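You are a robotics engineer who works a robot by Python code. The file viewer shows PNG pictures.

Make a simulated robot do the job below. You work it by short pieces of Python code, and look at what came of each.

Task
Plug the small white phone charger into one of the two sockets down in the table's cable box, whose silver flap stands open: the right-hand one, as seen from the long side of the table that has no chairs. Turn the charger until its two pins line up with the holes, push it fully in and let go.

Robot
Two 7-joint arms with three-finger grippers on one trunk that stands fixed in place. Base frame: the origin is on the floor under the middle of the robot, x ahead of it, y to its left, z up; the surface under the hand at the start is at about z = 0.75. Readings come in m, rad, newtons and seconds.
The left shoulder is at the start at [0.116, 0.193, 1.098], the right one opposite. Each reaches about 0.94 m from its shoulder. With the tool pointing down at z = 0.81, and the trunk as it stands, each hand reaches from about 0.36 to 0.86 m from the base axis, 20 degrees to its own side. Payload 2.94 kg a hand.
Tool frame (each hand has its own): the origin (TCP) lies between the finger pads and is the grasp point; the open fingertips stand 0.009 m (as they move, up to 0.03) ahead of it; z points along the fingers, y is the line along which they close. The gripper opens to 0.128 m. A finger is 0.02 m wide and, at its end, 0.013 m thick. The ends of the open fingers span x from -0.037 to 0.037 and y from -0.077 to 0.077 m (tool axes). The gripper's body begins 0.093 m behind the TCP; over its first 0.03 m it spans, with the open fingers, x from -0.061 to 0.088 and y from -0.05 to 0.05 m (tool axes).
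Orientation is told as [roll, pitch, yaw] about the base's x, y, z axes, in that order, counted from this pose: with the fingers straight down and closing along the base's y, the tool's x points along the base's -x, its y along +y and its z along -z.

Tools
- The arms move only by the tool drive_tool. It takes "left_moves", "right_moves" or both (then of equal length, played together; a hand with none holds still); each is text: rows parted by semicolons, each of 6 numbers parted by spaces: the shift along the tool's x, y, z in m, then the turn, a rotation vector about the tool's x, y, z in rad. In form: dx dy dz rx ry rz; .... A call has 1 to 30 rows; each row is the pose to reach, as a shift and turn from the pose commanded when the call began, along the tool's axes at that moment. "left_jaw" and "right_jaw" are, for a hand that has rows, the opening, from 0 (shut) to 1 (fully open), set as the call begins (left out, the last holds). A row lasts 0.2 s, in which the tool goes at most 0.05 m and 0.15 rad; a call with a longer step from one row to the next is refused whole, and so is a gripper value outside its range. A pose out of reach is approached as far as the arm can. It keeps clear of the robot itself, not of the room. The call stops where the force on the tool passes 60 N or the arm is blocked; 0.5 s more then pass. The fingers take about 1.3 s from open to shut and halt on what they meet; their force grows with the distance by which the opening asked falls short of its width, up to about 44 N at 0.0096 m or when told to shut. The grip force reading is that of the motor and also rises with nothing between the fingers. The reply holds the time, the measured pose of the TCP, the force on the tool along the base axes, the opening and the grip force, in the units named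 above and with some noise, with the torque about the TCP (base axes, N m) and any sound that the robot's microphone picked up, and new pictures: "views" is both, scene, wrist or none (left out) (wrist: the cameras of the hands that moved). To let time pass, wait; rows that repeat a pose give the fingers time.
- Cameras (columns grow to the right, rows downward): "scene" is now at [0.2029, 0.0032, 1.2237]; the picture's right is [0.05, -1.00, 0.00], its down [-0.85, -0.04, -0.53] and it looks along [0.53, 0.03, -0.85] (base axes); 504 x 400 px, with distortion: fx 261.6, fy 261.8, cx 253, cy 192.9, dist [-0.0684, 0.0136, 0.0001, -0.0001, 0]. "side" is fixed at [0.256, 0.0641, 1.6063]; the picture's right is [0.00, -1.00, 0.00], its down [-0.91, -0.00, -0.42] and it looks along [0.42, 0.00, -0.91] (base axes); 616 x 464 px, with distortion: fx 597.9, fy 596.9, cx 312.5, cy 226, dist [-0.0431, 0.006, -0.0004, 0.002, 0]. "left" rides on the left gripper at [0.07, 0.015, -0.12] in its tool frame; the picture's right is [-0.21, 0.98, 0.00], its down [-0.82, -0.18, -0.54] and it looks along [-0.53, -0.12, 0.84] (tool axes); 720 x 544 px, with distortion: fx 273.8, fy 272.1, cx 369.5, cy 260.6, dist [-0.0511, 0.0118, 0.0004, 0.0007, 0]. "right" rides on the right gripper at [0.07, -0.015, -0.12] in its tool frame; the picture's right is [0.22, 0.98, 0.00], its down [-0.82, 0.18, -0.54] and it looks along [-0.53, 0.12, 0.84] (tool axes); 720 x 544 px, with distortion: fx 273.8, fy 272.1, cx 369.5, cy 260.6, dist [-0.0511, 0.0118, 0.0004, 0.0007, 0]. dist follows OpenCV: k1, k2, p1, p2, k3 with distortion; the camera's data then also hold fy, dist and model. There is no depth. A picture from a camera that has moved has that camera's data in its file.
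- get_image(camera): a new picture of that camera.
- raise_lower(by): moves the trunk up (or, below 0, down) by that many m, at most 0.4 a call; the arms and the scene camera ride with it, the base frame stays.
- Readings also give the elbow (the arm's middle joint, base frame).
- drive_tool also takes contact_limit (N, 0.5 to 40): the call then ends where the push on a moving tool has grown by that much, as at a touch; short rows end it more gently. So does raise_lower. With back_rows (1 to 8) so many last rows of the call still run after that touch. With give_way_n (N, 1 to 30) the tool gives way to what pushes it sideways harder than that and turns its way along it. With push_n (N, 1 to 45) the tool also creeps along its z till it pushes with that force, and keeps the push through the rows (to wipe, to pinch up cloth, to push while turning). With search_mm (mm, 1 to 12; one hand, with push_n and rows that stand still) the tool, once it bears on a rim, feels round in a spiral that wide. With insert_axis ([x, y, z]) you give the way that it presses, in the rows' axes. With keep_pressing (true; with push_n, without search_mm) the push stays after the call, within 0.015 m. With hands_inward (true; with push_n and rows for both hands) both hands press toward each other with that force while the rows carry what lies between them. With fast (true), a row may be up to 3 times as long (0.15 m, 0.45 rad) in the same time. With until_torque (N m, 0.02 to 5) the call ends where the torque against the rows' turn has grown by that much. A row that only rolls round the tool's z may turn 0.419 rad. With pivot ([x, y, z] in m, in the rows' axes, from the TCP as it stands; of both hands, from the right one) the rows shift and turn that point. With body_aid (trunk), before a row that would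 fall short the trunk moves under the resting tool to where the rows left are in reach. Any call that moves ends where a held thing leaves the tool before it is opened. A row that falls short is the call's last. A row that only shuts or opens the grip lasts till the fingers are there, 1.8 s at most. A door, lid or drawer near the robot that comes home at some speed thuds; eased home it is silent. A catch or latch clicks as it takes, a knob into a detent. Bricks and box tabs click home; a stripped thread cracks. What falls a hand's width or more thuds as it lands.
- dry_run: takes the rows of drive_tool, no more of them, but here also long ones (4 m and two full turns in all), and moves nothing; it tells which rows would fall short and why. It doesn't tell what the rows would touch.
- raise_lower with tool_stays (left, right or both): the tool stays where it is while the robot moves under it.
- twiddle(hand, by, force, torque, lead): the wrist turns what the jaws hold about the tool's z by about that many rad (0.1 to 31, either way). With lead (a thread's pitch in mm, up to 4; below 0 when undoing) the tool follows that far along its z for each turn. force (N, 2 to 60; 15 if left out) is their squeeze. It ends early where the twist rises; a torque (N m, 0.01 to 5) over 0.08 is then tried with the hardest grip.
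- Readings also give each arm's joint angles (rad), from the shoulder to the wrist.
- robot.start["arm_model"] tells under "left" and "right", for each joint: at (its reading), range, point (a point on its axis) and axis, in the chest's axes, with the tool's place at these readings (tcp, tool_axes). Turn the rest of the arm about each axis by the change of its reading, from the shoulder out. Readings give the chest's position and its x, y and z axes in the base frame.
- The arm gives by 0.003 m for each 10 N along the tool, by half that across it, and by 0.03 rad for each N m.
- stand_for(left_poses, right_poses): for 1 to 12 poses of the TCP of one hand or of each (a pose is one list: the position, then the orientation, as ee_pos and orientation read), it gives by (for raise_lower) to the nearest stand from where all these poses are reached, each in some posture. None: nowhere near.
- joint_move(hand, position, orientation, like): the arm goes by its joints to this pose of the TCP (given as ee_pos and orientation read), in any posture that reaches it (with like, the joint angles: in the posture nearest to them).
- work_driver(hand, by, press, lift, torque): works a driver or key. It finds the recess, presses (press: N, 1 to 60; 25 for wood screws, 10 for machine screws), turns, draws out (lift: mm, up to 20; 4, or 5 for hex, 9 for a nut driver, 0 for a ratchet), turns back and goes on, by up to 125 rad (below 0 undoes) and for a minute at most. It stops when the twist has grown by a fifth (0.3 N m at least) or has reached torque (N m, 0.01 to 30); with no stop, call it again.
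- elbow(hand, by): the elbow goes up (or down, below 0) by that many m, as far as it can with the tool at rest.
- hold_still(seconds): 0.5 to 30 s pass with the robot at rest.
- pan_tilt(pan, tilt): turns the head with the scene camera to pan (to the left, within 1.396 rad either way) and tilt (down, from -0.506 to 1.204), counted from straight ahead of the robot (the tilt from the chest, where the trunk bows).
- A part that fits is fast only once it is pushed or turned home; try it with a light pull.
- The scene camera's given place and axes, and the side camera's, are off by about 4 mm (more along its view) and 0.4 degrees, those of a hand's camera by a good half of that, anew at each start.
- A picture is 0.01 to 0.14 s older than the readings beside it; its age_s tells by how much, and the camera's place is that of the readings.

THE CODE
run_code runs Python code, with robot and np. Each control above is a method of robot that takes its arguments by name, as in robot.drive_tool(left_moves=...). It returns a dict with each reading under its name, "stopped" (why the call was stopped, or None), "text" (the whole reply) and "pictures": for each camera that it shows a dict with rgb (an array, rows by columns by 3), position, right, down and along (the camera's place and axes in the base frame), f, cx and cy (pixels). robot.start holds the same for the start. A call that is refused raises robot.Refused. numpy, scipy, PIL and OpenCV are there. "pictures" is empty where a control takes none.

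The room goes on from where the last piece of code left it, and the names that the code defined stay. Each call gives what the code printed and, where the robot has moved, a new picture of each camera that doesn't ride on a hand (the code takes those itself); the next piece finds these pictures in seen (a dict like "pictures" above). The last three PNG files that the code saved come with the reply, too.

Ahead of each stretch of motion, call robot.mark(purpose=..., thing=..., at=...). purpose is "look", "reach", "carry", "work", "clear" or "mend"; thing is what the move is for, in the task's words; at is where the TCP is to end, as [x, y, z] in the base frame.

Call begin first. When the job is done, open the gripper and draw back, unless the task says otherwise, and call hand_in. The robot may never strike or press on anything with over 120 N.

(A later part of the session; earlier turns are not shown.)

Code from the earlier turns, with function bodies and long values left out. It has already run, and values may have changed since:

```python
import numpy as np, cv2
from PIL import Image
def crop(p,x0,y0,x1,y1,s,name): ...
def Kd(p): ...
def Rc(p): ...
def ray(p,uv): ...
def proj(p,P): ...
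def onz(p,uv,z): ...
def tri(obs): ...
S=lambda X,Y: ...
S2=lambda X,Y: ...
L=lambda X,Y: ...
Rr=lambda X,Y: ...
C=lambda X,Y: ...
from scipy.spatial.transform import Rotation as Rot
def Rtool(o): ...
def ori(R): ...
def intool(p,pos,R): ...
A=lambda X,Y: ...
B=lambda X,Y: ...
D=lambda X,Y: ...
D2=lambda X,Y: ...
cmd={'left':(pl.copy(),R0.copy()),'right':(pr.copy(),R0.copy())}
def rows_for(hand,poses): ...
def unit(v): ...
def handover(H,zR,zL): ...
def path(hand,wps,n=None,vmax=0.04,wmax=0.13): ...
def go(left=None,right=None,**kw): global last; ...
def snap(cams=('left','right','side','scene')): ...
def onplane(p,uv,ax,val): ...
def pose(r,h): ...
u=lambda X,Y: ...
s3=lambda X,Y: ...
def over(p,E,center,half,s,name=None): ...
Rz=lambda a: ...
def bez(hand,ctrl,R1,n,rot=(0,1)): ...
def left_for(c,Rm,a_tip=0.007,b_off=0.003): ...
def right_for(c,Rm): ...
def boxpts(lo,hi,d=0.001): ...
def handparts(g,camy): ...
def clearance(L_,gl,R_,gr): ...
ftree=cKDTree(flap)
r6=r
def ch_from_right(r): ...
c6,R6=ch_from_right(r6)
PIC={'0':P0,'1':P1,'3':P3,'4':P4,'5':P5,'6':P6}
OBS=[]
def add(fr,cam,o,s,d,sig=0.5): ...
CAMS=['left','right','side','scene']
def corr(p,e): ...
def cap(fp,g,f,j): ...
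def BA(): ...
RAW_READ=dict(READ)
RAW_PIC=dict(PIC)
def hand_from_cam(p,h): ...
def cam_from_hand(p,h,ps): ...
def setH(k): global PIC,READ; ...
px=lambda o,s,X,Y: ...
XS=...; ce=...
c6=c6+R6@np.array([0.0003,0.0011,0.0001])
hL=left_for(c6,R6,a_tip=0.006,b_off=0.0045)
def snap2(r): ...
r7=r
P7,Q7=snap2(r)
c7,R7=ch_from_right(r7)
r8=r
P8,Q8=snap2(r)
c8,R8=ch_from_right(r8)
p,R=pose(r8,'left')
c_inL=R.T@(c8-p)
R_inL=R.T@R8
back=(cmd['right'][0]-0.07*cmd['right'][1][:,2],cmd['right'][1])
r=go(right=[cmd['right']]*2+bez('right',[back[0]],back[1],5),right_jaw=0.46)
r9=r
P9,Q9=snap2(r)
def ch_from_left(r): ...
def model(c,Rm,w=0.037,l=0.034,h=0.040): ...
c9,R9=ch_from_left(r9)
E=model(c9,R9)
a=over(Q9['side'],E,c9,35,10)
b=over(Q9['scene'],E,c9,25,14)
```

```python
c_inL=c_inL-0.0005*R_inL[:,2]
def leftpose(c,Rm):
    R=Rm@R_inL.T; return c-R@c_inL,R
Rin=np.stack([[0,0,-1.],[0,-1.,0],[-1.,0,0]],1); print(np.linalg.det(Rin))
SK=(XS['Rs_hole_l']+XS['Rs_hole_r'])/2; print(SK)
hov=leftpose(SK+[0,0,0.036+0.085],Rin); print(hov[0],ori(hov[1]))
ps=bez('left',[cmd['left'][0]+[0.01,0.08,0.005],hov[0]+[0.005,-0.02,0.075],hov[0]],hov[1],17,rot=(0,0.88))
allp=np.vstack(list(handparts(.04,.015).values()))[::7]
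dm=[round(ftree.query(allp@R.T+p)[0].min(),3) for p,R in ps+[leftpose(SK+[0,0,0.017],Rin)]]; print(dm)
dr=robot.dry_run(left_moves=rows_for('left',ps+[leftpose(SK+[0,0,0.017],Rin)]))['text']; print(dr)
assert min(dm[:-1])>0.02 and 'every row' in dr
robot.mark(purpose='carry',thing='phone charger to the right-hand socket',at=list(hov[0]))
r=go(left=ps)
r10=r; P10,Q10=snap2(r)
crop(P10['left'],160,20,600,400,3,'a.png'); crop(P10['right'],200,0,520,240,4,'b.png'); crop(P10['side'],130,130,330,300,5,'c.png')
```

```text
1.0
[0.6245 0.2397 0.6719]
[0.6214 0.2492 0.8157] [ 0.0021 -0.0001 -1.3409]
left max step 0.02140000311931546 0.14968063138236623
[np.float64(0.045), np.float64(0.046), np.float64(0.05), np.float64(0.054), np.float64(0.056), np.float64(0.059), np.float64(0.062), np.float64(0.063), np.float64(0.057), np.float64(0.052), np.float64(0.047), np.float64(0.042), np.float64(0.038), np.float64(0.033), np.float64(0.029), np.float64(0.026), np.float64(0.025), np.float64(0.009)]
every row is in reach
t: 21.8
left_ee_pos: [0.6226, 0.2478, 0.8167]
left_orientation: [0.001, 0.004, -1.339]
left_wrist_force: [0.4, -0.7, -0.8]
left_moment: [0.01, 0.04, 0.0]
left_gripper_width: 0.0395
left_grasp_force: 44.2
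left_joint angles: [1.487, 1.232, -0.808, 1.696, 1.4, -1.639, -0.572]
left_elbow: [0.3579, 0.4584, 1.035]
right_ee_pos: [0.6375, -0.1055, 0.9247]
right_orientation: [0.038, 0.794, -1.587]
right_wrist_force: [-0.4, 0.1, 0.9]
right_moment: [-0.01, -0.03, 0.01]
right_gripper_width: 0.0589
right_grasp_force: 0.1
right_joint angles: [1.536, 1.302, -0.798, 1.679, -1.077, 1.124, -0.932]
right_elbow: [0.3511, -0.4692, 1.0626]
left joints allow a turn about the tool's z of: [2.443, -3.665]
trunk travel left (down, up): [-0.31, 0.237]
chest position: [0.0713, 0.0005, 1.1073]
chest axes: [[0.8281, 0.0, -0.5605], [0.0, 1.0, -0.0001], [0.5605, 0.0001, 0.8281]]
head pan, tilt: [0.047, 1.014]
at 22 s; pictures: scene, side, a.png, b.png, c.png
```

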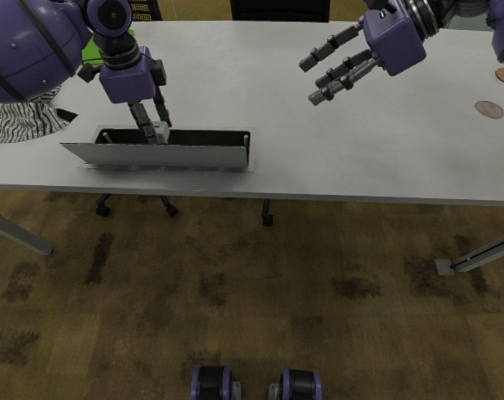

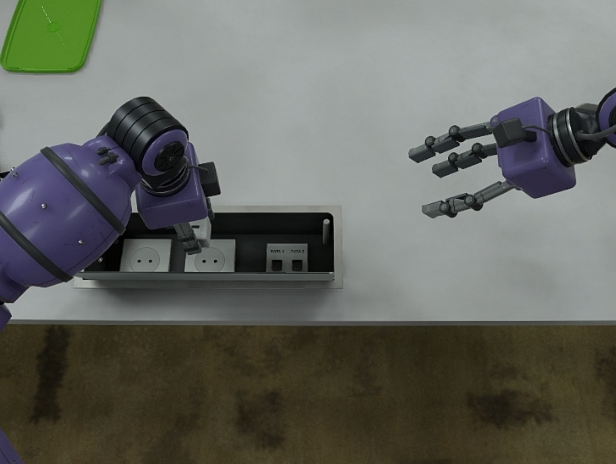

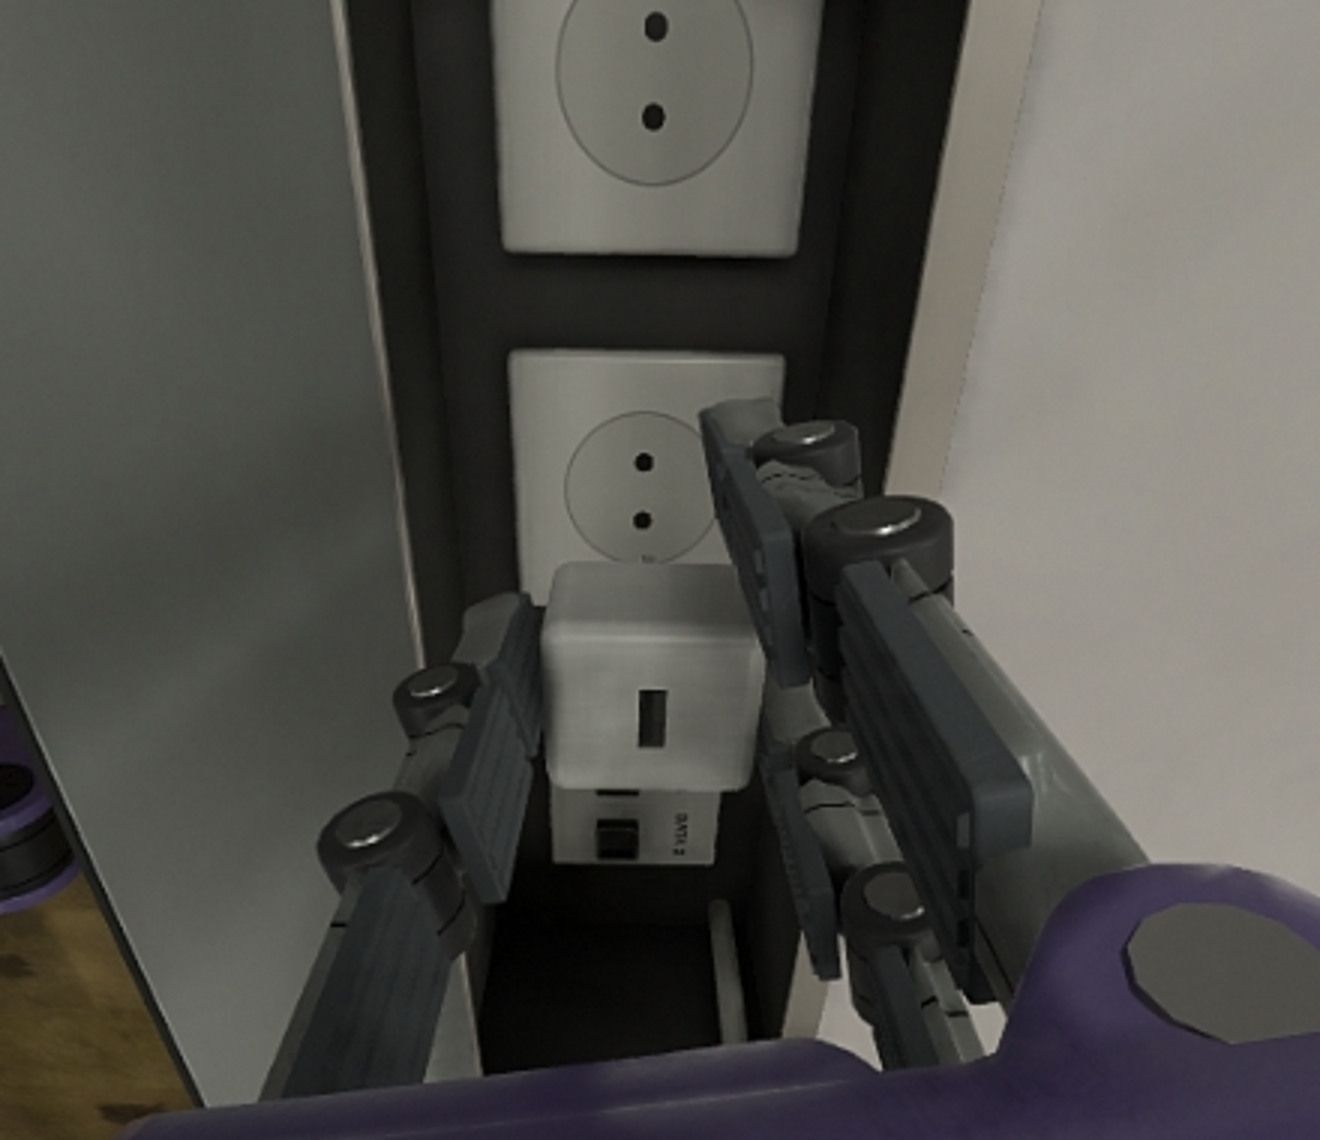

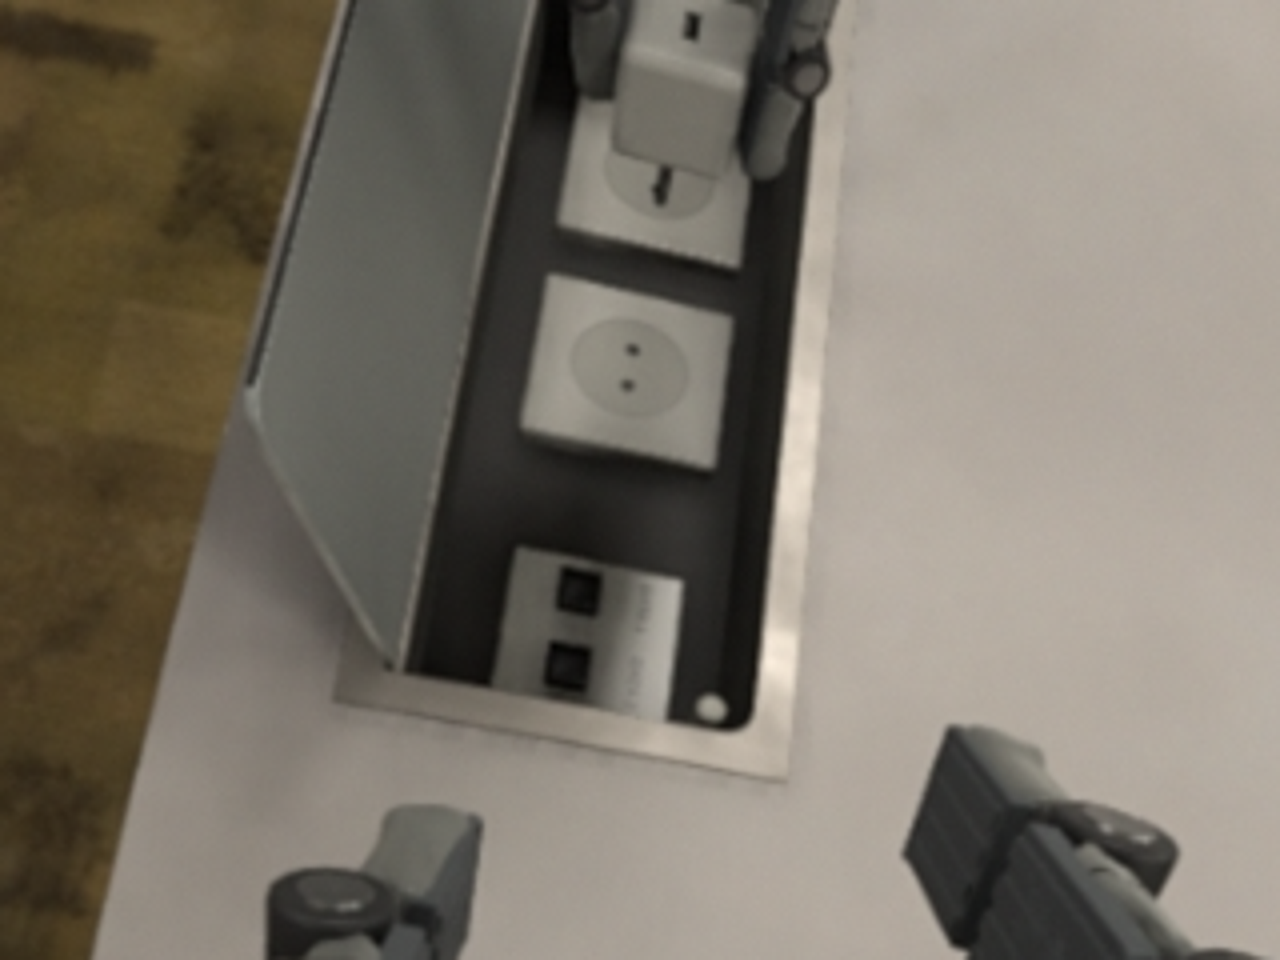

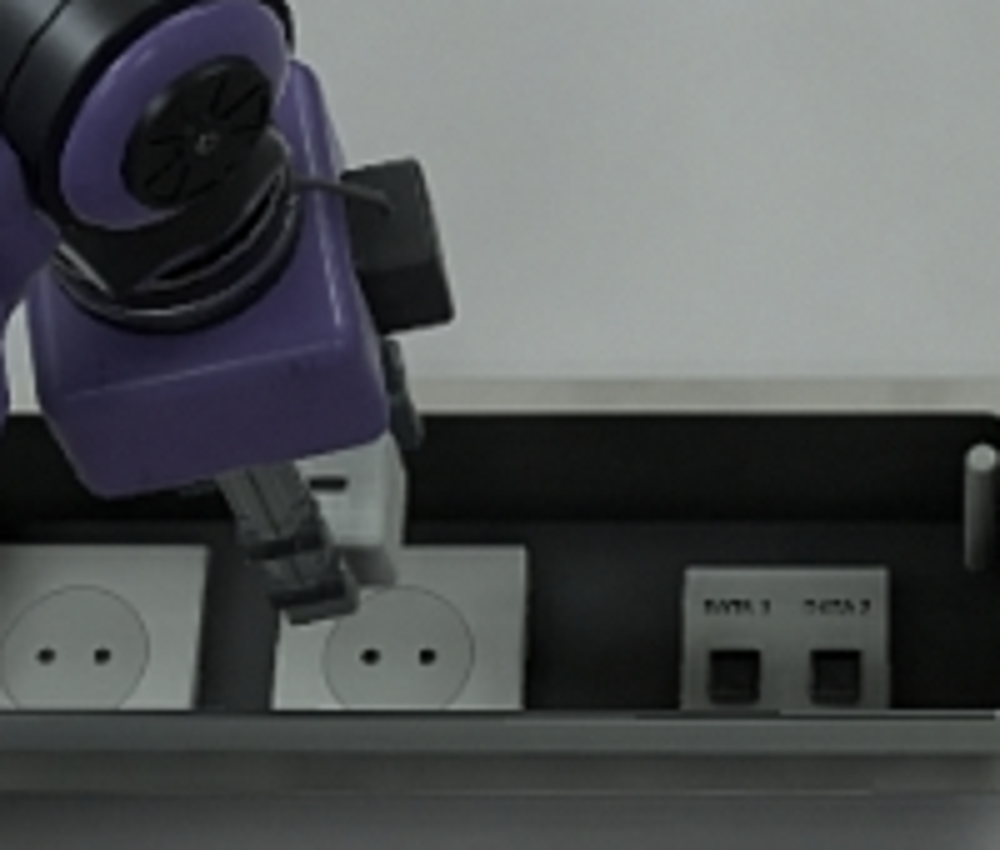

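```python
def blob(p,uv,rad):
    g=p['rgb'].astype(float).mean(2); uv=np.array(uv,float)
    yy,xx=np.mgrid[:g.shape[0],:g.shape[1]]
    for _ in range(3):
        d=np.hypot(xx-uv[0],yy-uv[1]); bg=np.median(g[(d>rad)&(d<rad+2)]); w=np.clip(bg*0.92-g,0,None)*(d<=rad)
        uv=np.array([(w*xx).sum(),(w*yy).sum()])/w.sum()
    return uv
RAW_READ['10']=r10; RAW_PIC['10']=P10; setH(2)
for n,(X,Y) in {'Ls_hole_l':(656,26),'Ls_hole_r':(653,116),'Rs_hole_l':(644,462),'Rs_hole_r':(642,520)}.items():
    OBS.append(('10','left',n,blob(P10['left'],px((160,20),3,X,Y),7),0.25))
for n,(X,Y) in {'Rs_hole_l':(633,350),'Rs_hole_r':(627,385)}.items():
    OBS.append(('10','right',n,blob(P10['right'],px((200,0),4,X,Y),3.5),0.25))
add('10','right',(200,0),4,{'post_r':(711,708),'frame_far_r':(786,779),'frame_near_r':(334,703)})
for i,o in enumerate(OBS):
    if o[0] in('0','1') and 'hole' in o[2]:
        uv=blob(RAW_PIC[o[0]][o[1]],o[3],3.3); OBS[i]=(o[0],o[1],o[2],uv,0.25)
ce_old=ce
ce,fp,XS=BA()
Q10={c:corr(PIC['10'][c],ce[c]) for c in CAMS}
for X,Y in[(968,0),(887,480),(352,0),(424,660)]: print(onz(Q10['left'],px((160,20),3,X,Y),0.75))
c10,R10=ch_from_left(r10)
U,e=tri([(Q10['left'],px((160,20),3,652,718.5)),(Q10['right'],px((200,0),4,692,25)),(Q10['side'],px((130,130),5,328,484))]); print('usb',R10.T@(U-c10),e)
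for cname in CAMS[:2]:
    print(cname,(proj(Q10[cname],[c10+R10@[.034,s*.0095,0] for s in(-1,1)]+[c10+R10@[-.017,0,0]])+.5-((160,20) if cname=='left' else (200,0)))*(3 if cname=='left' else 4))
E=model(c10,R10)
over(Q10['right'],E,c10,35,12,'a.png');over(Q10['left'],E,c10,70,7,'b.png');
```

```text
chi2 97.74573848460186 182
left [ 0.0002  0.0006  0.0012  0.0001 -0.0052 -0.0044] [0.0003 0.0004 0.0005 0.0016 0.0015 0.0012]
right [ 0.     -0.0014  0.0007 -0.003   0.0016 -0.0023] [0.0002 0.0003 0.0005 0.0012 0.001  0.001 ]
side [-0.0009  0.002  -0.0015  0.0018 -0.0003 -0.0011] [0.001  0.0011 0.001  0.0013 0.0013 0.0011]
scene [-0.0013  0.001   0.0044 -0.0005  0.0012  0.0054] [0.0022 0.0023 0.0024 0.0037 0.0035 0.0028]
fp [ 0.0351 -0.0944  0.0549  0.0363  0.0138  0.0105  0.027  -0.001  -0.0002] {'right.f1.2': -0.0016, 'right.f1.3': -0.0008, 'right.f2.2': -0.0019, 'right.f2.3': -0.0012, 'right.th.2': 0.0006, 'right.th.3': 0.0006}
Ls_hole_l [0.6251 0.3592 0.6722] [0.0004 0.0005 0.0011]
Ls_hole_r [0.625  0.34   0.6723] [0.0004 0.0005 0.0011]
Rs_hole_l [0.6249 0.2487 0.6726] [0.0003 0.0004 0.0007]
Rs_hole_r [0.6249 0.2295 0.6728] [0.0003 0.0004 0.0007]
frame_far_l [0.6912 0.4321 0.7481] [0.0018 0.0013 0.0031]
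frame_far_r [0.6904 0.0202 0.751 ] [0.0005 0.0007 0.0011]
frame_near_l [0.5508 0.4322 0.7467] [0.001  0.0011 0.0028]
frame_near_r [0.5508 0.0204 0.7498] [0.0004 0.0004 0.0008]
post_l [0.6656 0.4078 0.7439] [0.0008 0.0009 0.0015]
post_r [0.6647 0.0438 0.7448] [0.0004 0.0005 0.0008]
('0', 'left', 'frame_near_r') [-0.0616  1.0636]
('6', 'right', 'right.f1.2') [ 0.3634 -1.8115]
('0', 'right', 'right.f2.3') [ 1.0176 -0.369 ]
('0', 'right', 'right.th.3') [ 1.397  -0.5515]
('10', 'right', 'frame_near_r') [-0.3927 -1.0035]
[0.679  0.3521 0.75  ]
[0.6794 0.266  0.75  ]
[0.5703 0.3503 0.75  ]
[0.5687 0.2171 0.75  ]
usb [-0.0159 -0.      0.0004] [array([-1.1, -0.6]), array([ 0.4, -0.1]), array([ 0.3, -0.1])]
left [[648.386  565.2304]
 [646.2378 639.5661]
 [651.0019 720.3043]]
right [[670.0696 155.9639]
 [663.9672 196.521 ]
 [695.8237  21.0154]]
crop origin 335 0 scale 12
crop origin 306 174 scale 7
at 22 s; pictures: a.png, b.png
```

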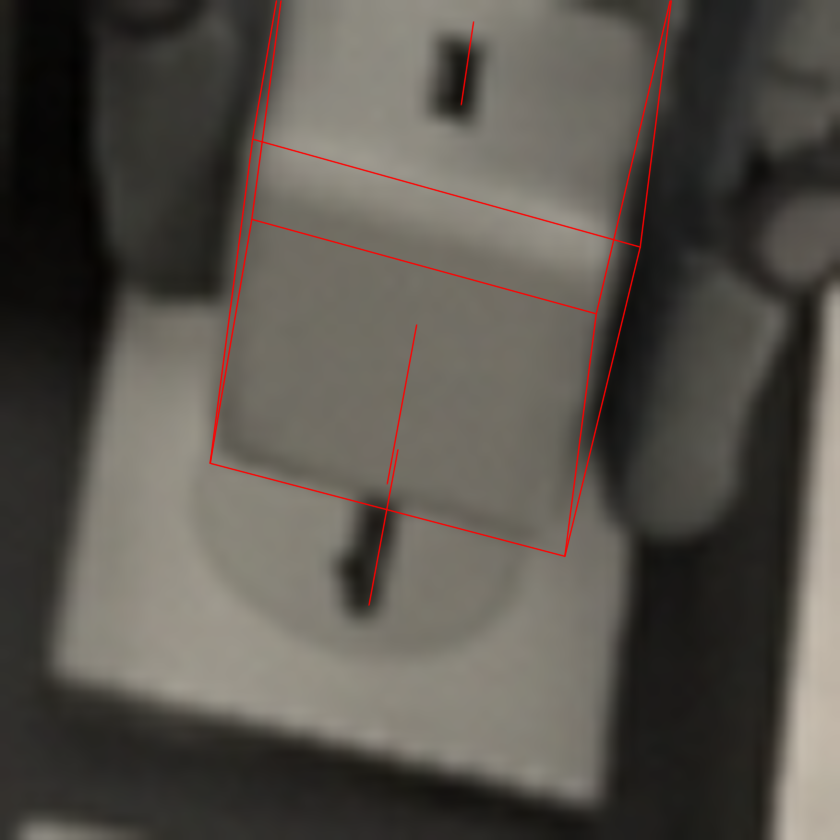

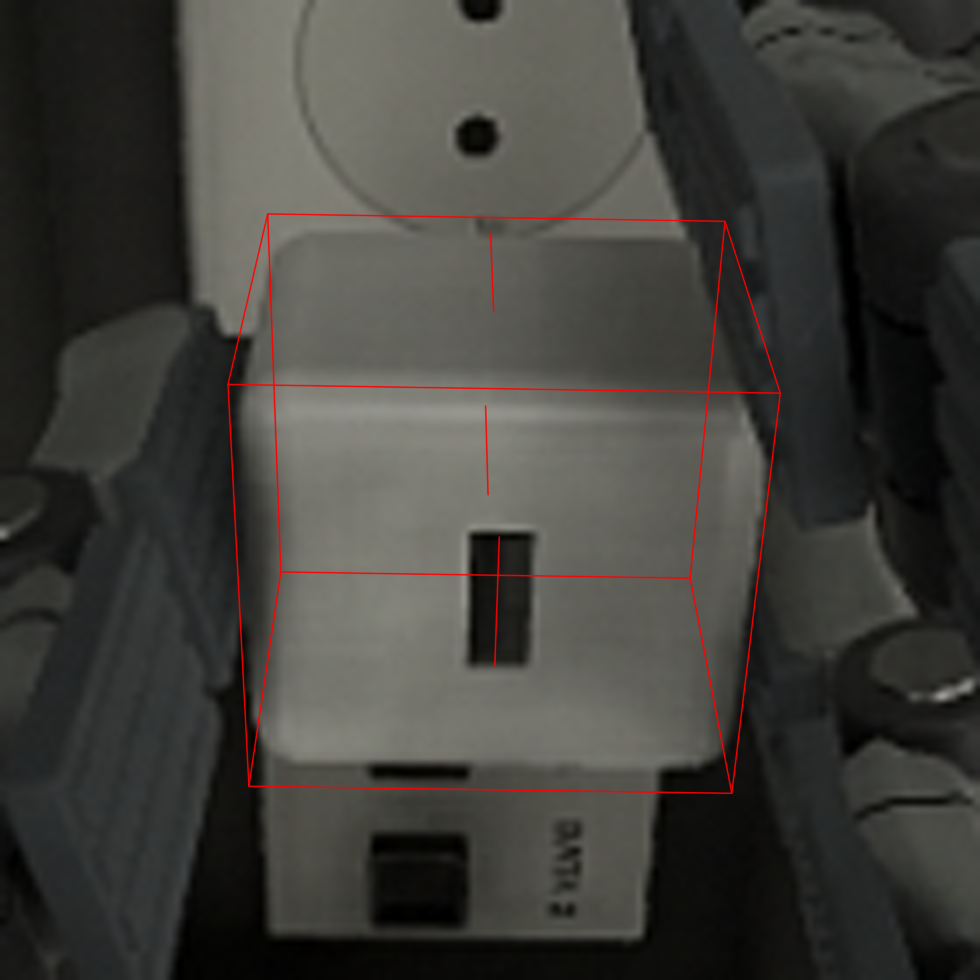

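```python
SK=(XS['Rs_hole_l']+XS['Rs_hole_r'])/2
pre=leftpose(SK+[0,0,0.036+0.005],Rin)
robot.mark(purpose='carry',thing='phone charger to the right-hand socket',at=list(pre[0]))
r=go(left=bez('left',[pre[0]],pre[1],10),contact_limit=5)
r11=r; P11,Q11=snap2(r)
c11,R11=ch_from_left(r11); print('tips mid',c11+0.036*R11[:,0]-SK, Rot.from_matrix(R11@Rin.T).as_rotvec())
E=model(c11,R11)
for n in('Rs_hole_l','Rs_hole_r'):
    E+= [(XS[n]-[.005,0,0],XS[n]+[.005,0,0]),(XS[n]-[0,.005,0],XS[n]+[0,.005,0])]
over(Q11['right'],[],c11,45,10,'a.png');over(Q11['left'],E,c11,110,5,'b.png');crop(P11['scene'],0,20,300,200,4,'c.png')
```

```text
left max step 0.010134565502420654 2.6176758535061904e-16
t: 25.7
left_ee_pos: [0.6217, 0.249, 0.7346]
left_orientation: [0.003, 0.004, -1.338]
left_wrist_force: [0.4, 0.0, -0.9]
left_moment: [-0.01, 0.04, 0.01]
left_gripper_width: 0.0395
left_grasp_force: 44.2
left_joint angles: [1.391, 1.169, -0.85, 1.637, 1.3, -1.52, -0.597]
left_elbow: [0.3556, 0.4519, 0.9998]
right_ee_pos: [0.6375, -0.1055, 0.9248]
right_orientation: [0.038, 0.794, -1.587]
right_wrist_force: [0.3, 0.1, -1.0]
right_moment: [-0.01, 0.02, -0.02]
right_gripper_width: 0.0589
right_grasp_force: 0.0
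right_joint angles: [1.536, 1.302, -0.798, 1.679, -1.077, 1.124, -0.932]
right_elbow: [0.3511, -0.4692, 1.0626]
left joints allow a turn about the tool's z of: [2.443, -3.84]
trunk travel left (down, up): [-0.31, 0.237]
chest position: [0.0713, 0.0004, 1.1073]
chest axes: [[0.8282, 0.0, -0.5605], [0.0, 1.0, 0.0], [0.5605, 0.0, 0.8282]]
head pan, tilt: [0.047, 1.014]
tips mid [-0.0001  0.0006  0.0031] [0.0042 0.0001 0.0029]
crop origin 315 26 scale 10
crop origin 266 134 scale 5
at 26 s; pictures: scene, side, a.png, b.png, c.png
```

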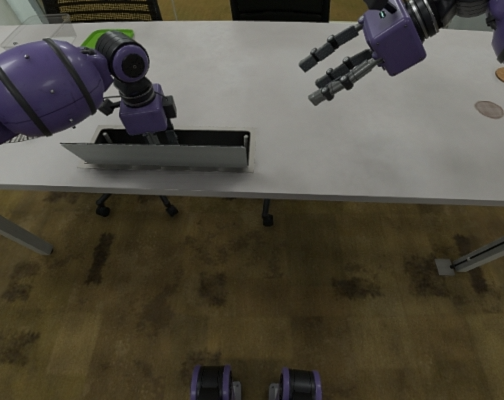

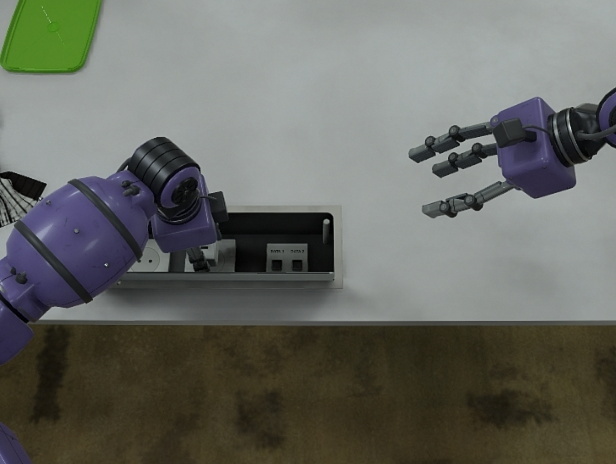

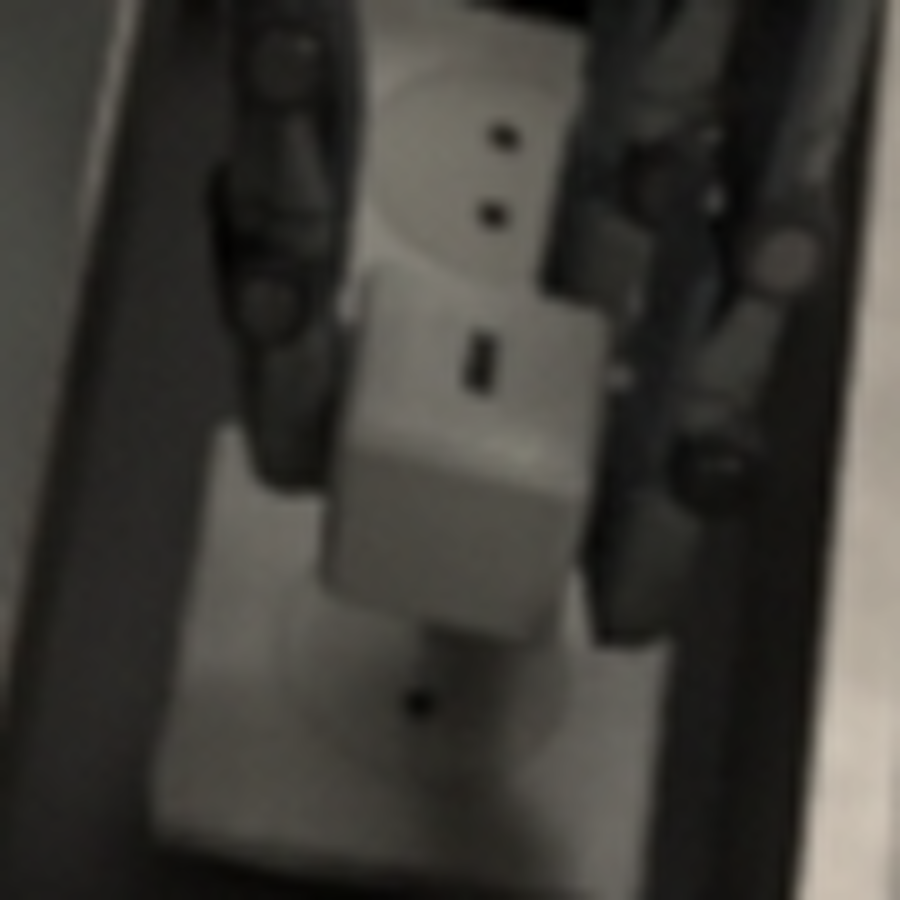

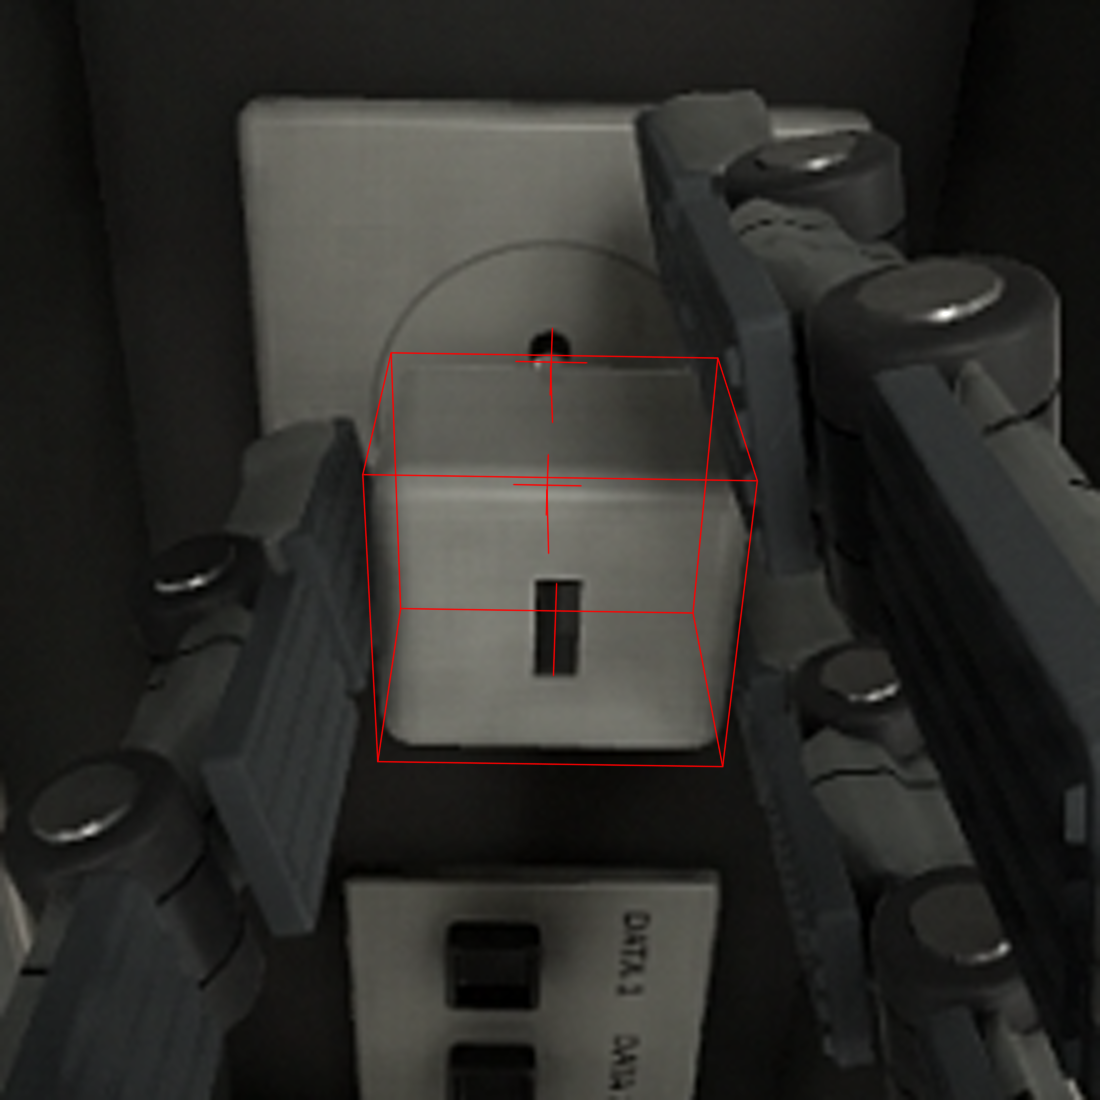

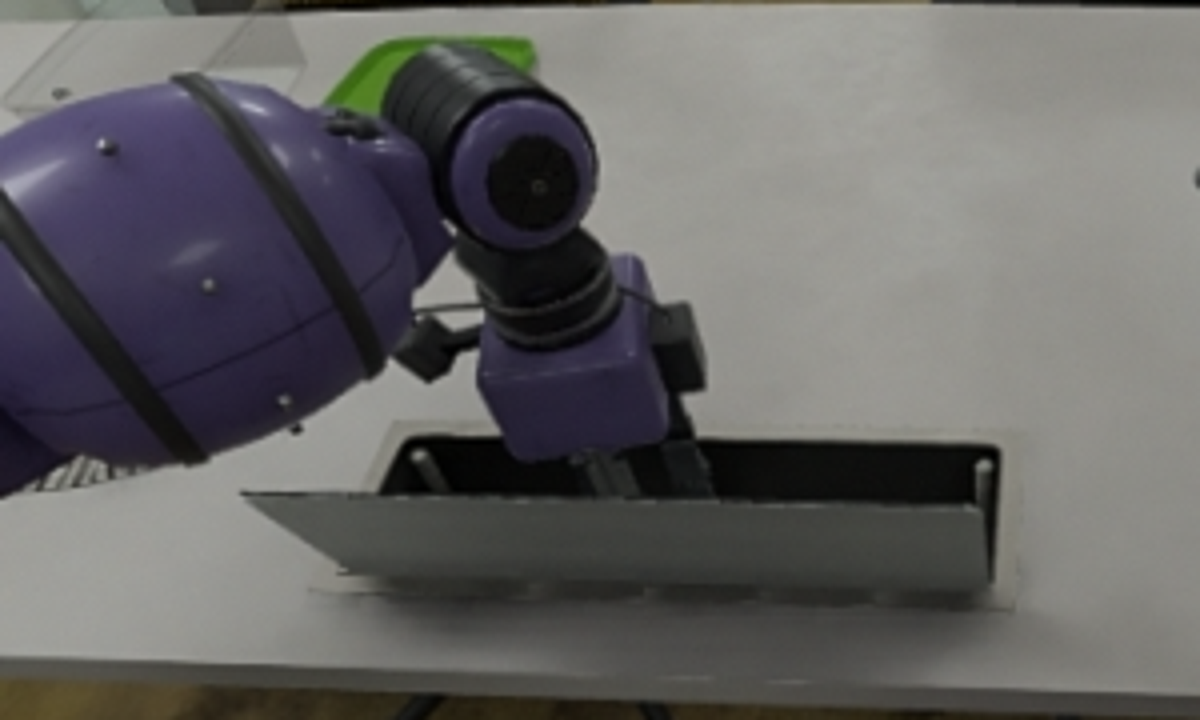

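```python
def shifted(p,d): q=dict(p); q['position']=p['position']+np.array(d); return q
hr_=blob(P11['right'],px((315,26),10,419,703),2.6); hl_=px((266,134),5,550,352)
Hm,e=tri([(shifted(Q11['left'],[0,-.0095,0]),hl_),(shifted(Q11['right'],[0,.0095,0]),hr_)]); print('holes mid',Hm,e)
ur=blob(P11['right'],px((315,26),10,481,362),4.5)
U,e=tri([(Q11['left'],px((266,134),5,557,628)),(Q11['right'],ur)]); print('usb',U,e,c11-0.017*R11[:,0])
print('tips-holes',U+0.0527*R11[:,0]-Hm)
for f,P_,r_ in(('10',P10,r10),('11',P11,r11)):
    p,R=hand_from_cam(P_['left'],'left'); print(f,p-r_['left_ee_pos'],ori(R))
crop(P11['left'],340,175,420,225,14,'a.png')
crop(P11['left'],200,0,560,300,3,'b.png')
```

```text
holes mid [0.6253 0.2403 0.6716] [array([0.8, 0. ]), array([-0.3, -0.1])]
usb [0.6252 0.24   0.729 ] [array([0.4, 0. ]), array([-0.2, -0. ])] [0.6248 0.2395 0.7288]
tips-holes [-0.0001 -0.      0.0047]
10 [-0.0007  0.0003 -0.0011] [-0.0003  0.0037 -1.3415]
11 [ 0.0009 -0.0008  0.0017] [ 0.0008  0.0056 -1.3407]
at 26 s; pictures: a.png, b.png
```

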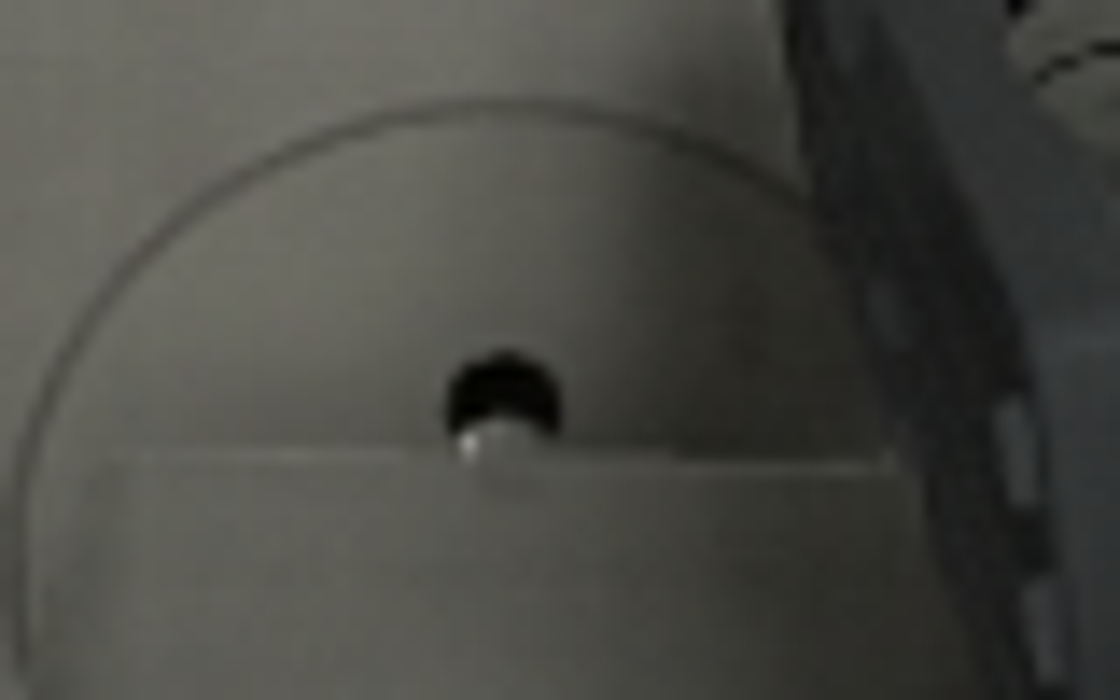

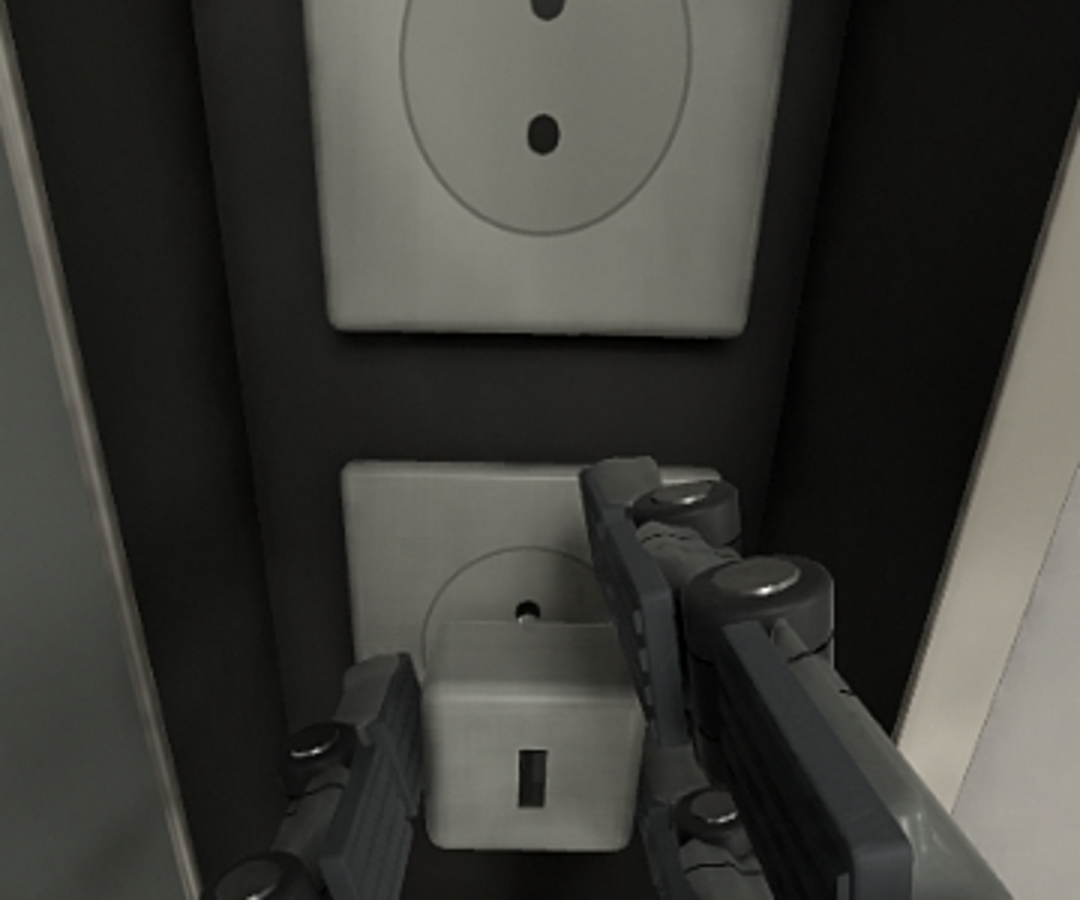

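```python
p0,Rl_=cmd['left']
robot.mark(purpose='work',thing='phone charger into the right-hand socket',at=[p0[0],p0[1],0.711])
ps=[(p0+[0,0,-0.0025*i],Rl_) for i in range(1,14)]
r=go(left=ps,contact_limit=22)
r12=r; P12,Q12=snap2(r)
crop(P12['right'],315,26,405,130,9,'a.png'); crop(P12['left'],266,134,486,354,5,'b.png')
```

```text
t: 28.9
left_ee_pos: [0.6234, 0.2482, 0.7135]
left_orientation: [0.003, 0.004, -1.338]
left_wrist_force: [0.7, -1.0, -6.3]
left_moment: [0.01, -0.04, 0.02]
left_gripper_width: 0.0395
left_grasp_force: 43.8
left_joint angles: [1.365, 1.145, -0.86, 1.613, 1.269, -1.487, -0.607]
left_elbow: [0.3549, 0.4499, 0.9881]
right_ee_pos: [0.6376, -0.1054, 0.9249]
right_orientation: [0.038, 0.794, -1.587]
right_wrist_force: [-0.1, -0.1, -0.4]
right_moment: [-0.01, 0.0, -0.01]
right_gripper_width: 0.0589
right_grasp_force: 0.0
right_joint angles: [1.536, 1.302, -0.798, 1.679, -1.077, 1.124, -0.932]
right_elbow: [0.3511, -0.4692, 1.0626]
left joints allow a turn about the tool's z of: [2.443, -3.84]
trunk travel left (down, up): [-0.309, 0.238]
chest position: [0.0716, 0.0005, 1.1071]
chest axes: [[0.828, -0.0001, -0.5608], [0.0, 1.0, -0.0001], [0.5608, 0.0001, 0.828]]
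head pan, tilt: [0.047, 1.014]
heard: snap
stopped in row 13 (left hand): the force on the tool changed by as much as was asked; the commanded pose now lies on the row's line, as far along as the tool got
at 29 s; pictures: scene, side, a.png, b.png
```

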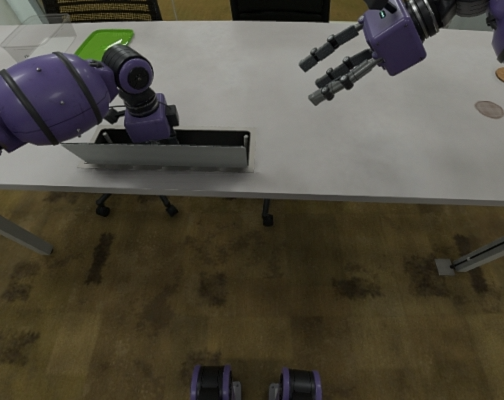

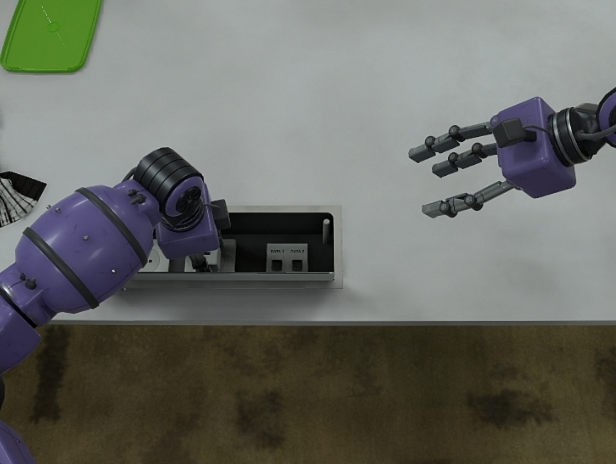

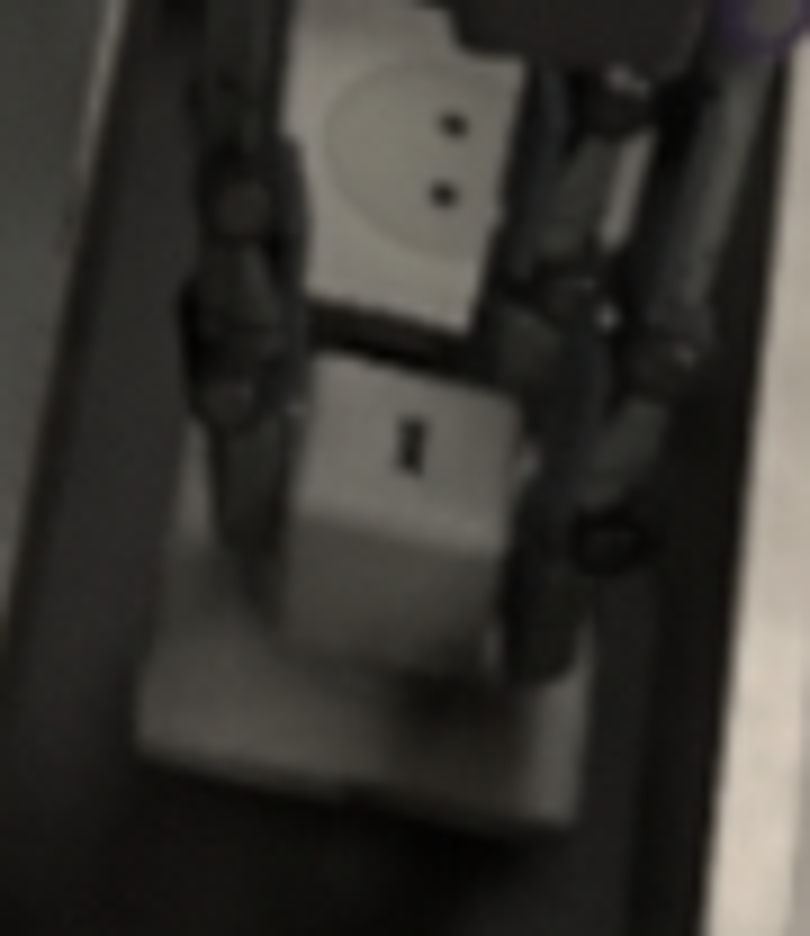

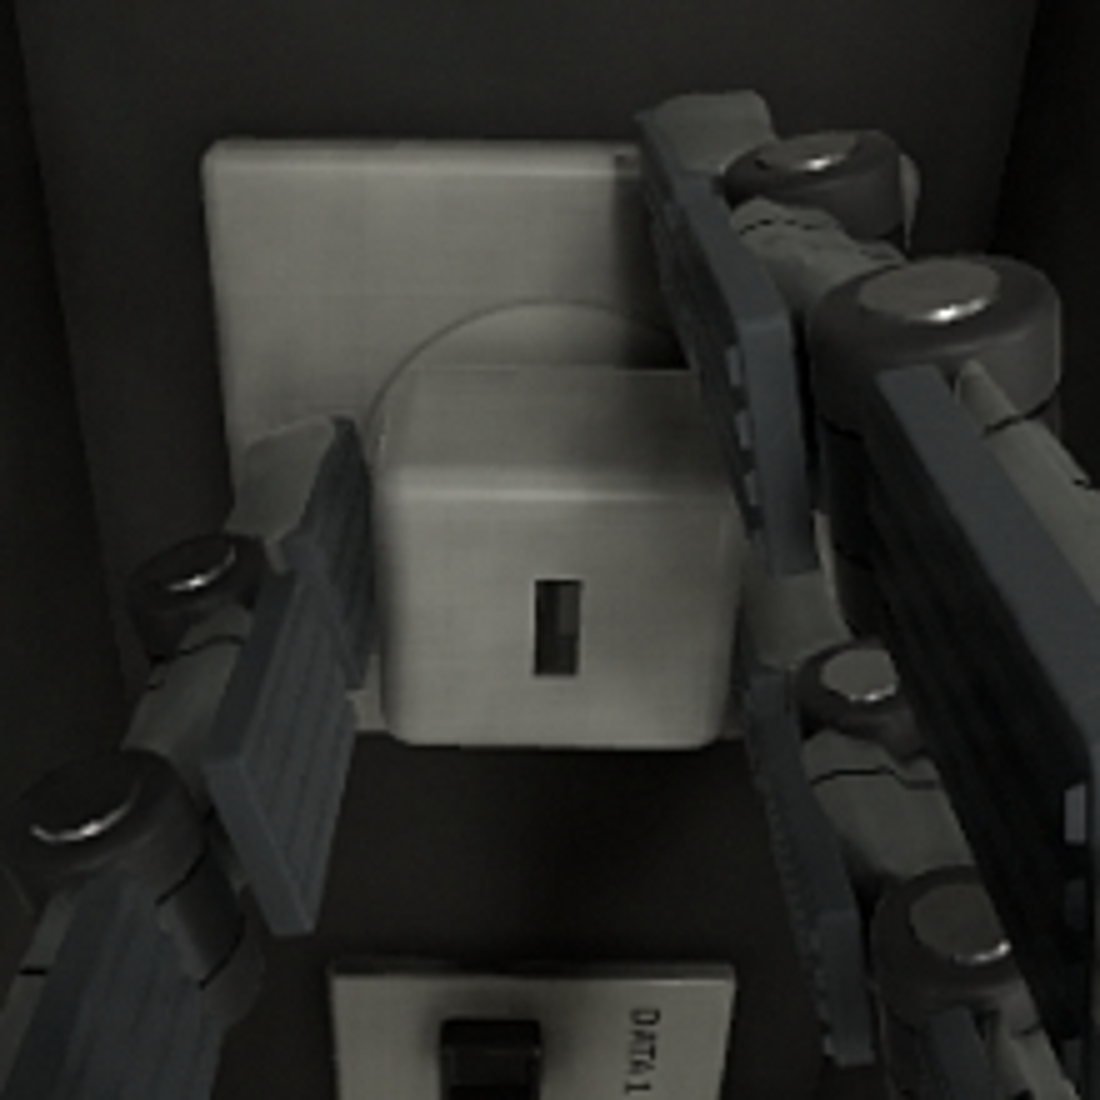

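```python
def depth(P_,Q_,r_,guess):
    ur=blob(P_['right'],guess,4.5)
    U,e=tri([(Q_['left'],px((266,134),5,557,628)),(Q_['right'],ur)]); print('usb',U,e,ur,'above plate',U[2]-Hm[2])
    print('right cam only',onplane(Q11['right'],ur,1,Hm[1])-Hm)
    print('cam-derived tcp',hand_from_cam(P_['left'],'left')[0],'reading',r_['left_ee_pos'])
    return ur
depth(P11,Q11,r11,px((315,26),10,481,362))
ur12=depth(P12,Q12,r12,px((315,26),9,411,446))
print(blob(P11['right'],px((315,26),9,443,194),3),blob(P12['right'],px((315,26),9,443,194),3))
```

```text
usb [0.6252 0.24   0.729 ] [array([0.4, 0. ]), array([-0.2, -0. ])] [362.7891  61.9714] above plate 0.05739830635473353
right cam only [0.0002 0.     0.0572]
cam-derived tcp [0.6226 0.2482 0.7363] reading [0.6217, 0.249, 0.7346]
usb [0.6261 0.2385 0.7069] [array([-1.2, -0. ]), array([0.4, 0.1])] [360.3493  75.0752] above plate 0.03520443308537935
right cam only [0.0001 0.     0.0334]
cam-derived tcp [0.6226 0.2488 0.7128] reading [0.6234, 0.2482, 0.7135]
[363.9309  47.0643] [363.9032  47.174 ]
at 29 s; pictures: none, as the robot has not moved
```

```python
r=go(left=[cmd['left']]*5,push_n=32)
r13=r; P13,Q13=snap2(r)
depth(P13,Q13,r13,ur12)
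crop(P13['right'],315,26,405,130,9,'a.png'); crop(P13['left'],266,134,486,354,5,'b.png')
```

```text
t: 30.1
left_ee_pos: [0.6233, 0.2482, 0.713]
left_orientation: [0.005, 0.001, -1.338]
left_wrist_force: [-5.4, 5.6, 31.7]
left_mean force: [-2.83, 3.98, 17.08]
left_moment: [-0.04, 0.29, -0.02]
left_gripper_width: 0.0395
left_grasp_force: 43.9
left_joint angles: [1.361, 1.14, -0.859, 1.602, 1.265, -1.485, -0.614]
left_elbow: [0.3533, 0.4468, 0.9857]
right_ee_pos: [0.6337, -0.106, 0.9269]
right_orientation: [0.04, 0.794, -1.585]
right_wrist_force: [0.5, 0.2, -0.6]
right_mean force: [-0.14, 0.29, -0.08]
right_moment: [0.0, 0.01, -0.01]
right_gripper_width: 0.0589
right_grasp_force: 0.0
right_joint angles: [1.534, 1.302, -0.798, 1.679, -1.079, 1.124, -0.932]
right_elbow: [0.3511, -0.4692, 1.0626]
left joints allow a turn about the tool's z of: [2.443, -4.014]
trunk travel left (down, up): [-0.309, 0.238]
chest position: [0.0685, -0.0007, 1.1062]
chest axes: [[0.8297, 0.0003, -0.5583], [0.0, 1.0, 0.0004], [0.5583, -0.0004, 0.8297]]
head pan, tilt: [0.047, 1.014]
usb [0.6251 0.2389 0.707 ] [array([-2.8, -0.1]), array([0.9, 0.2])] [361.4677  75.8488] above plate 0.035365180785378536
right cam only [ 0.002  -0.      0.0324]
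cam-derived tcp [0.623  0.2479 0.7121] reading [0.6233, 0.2482, 0.713]
at 30 s; pictures: scene, side, a.png, b.png
```

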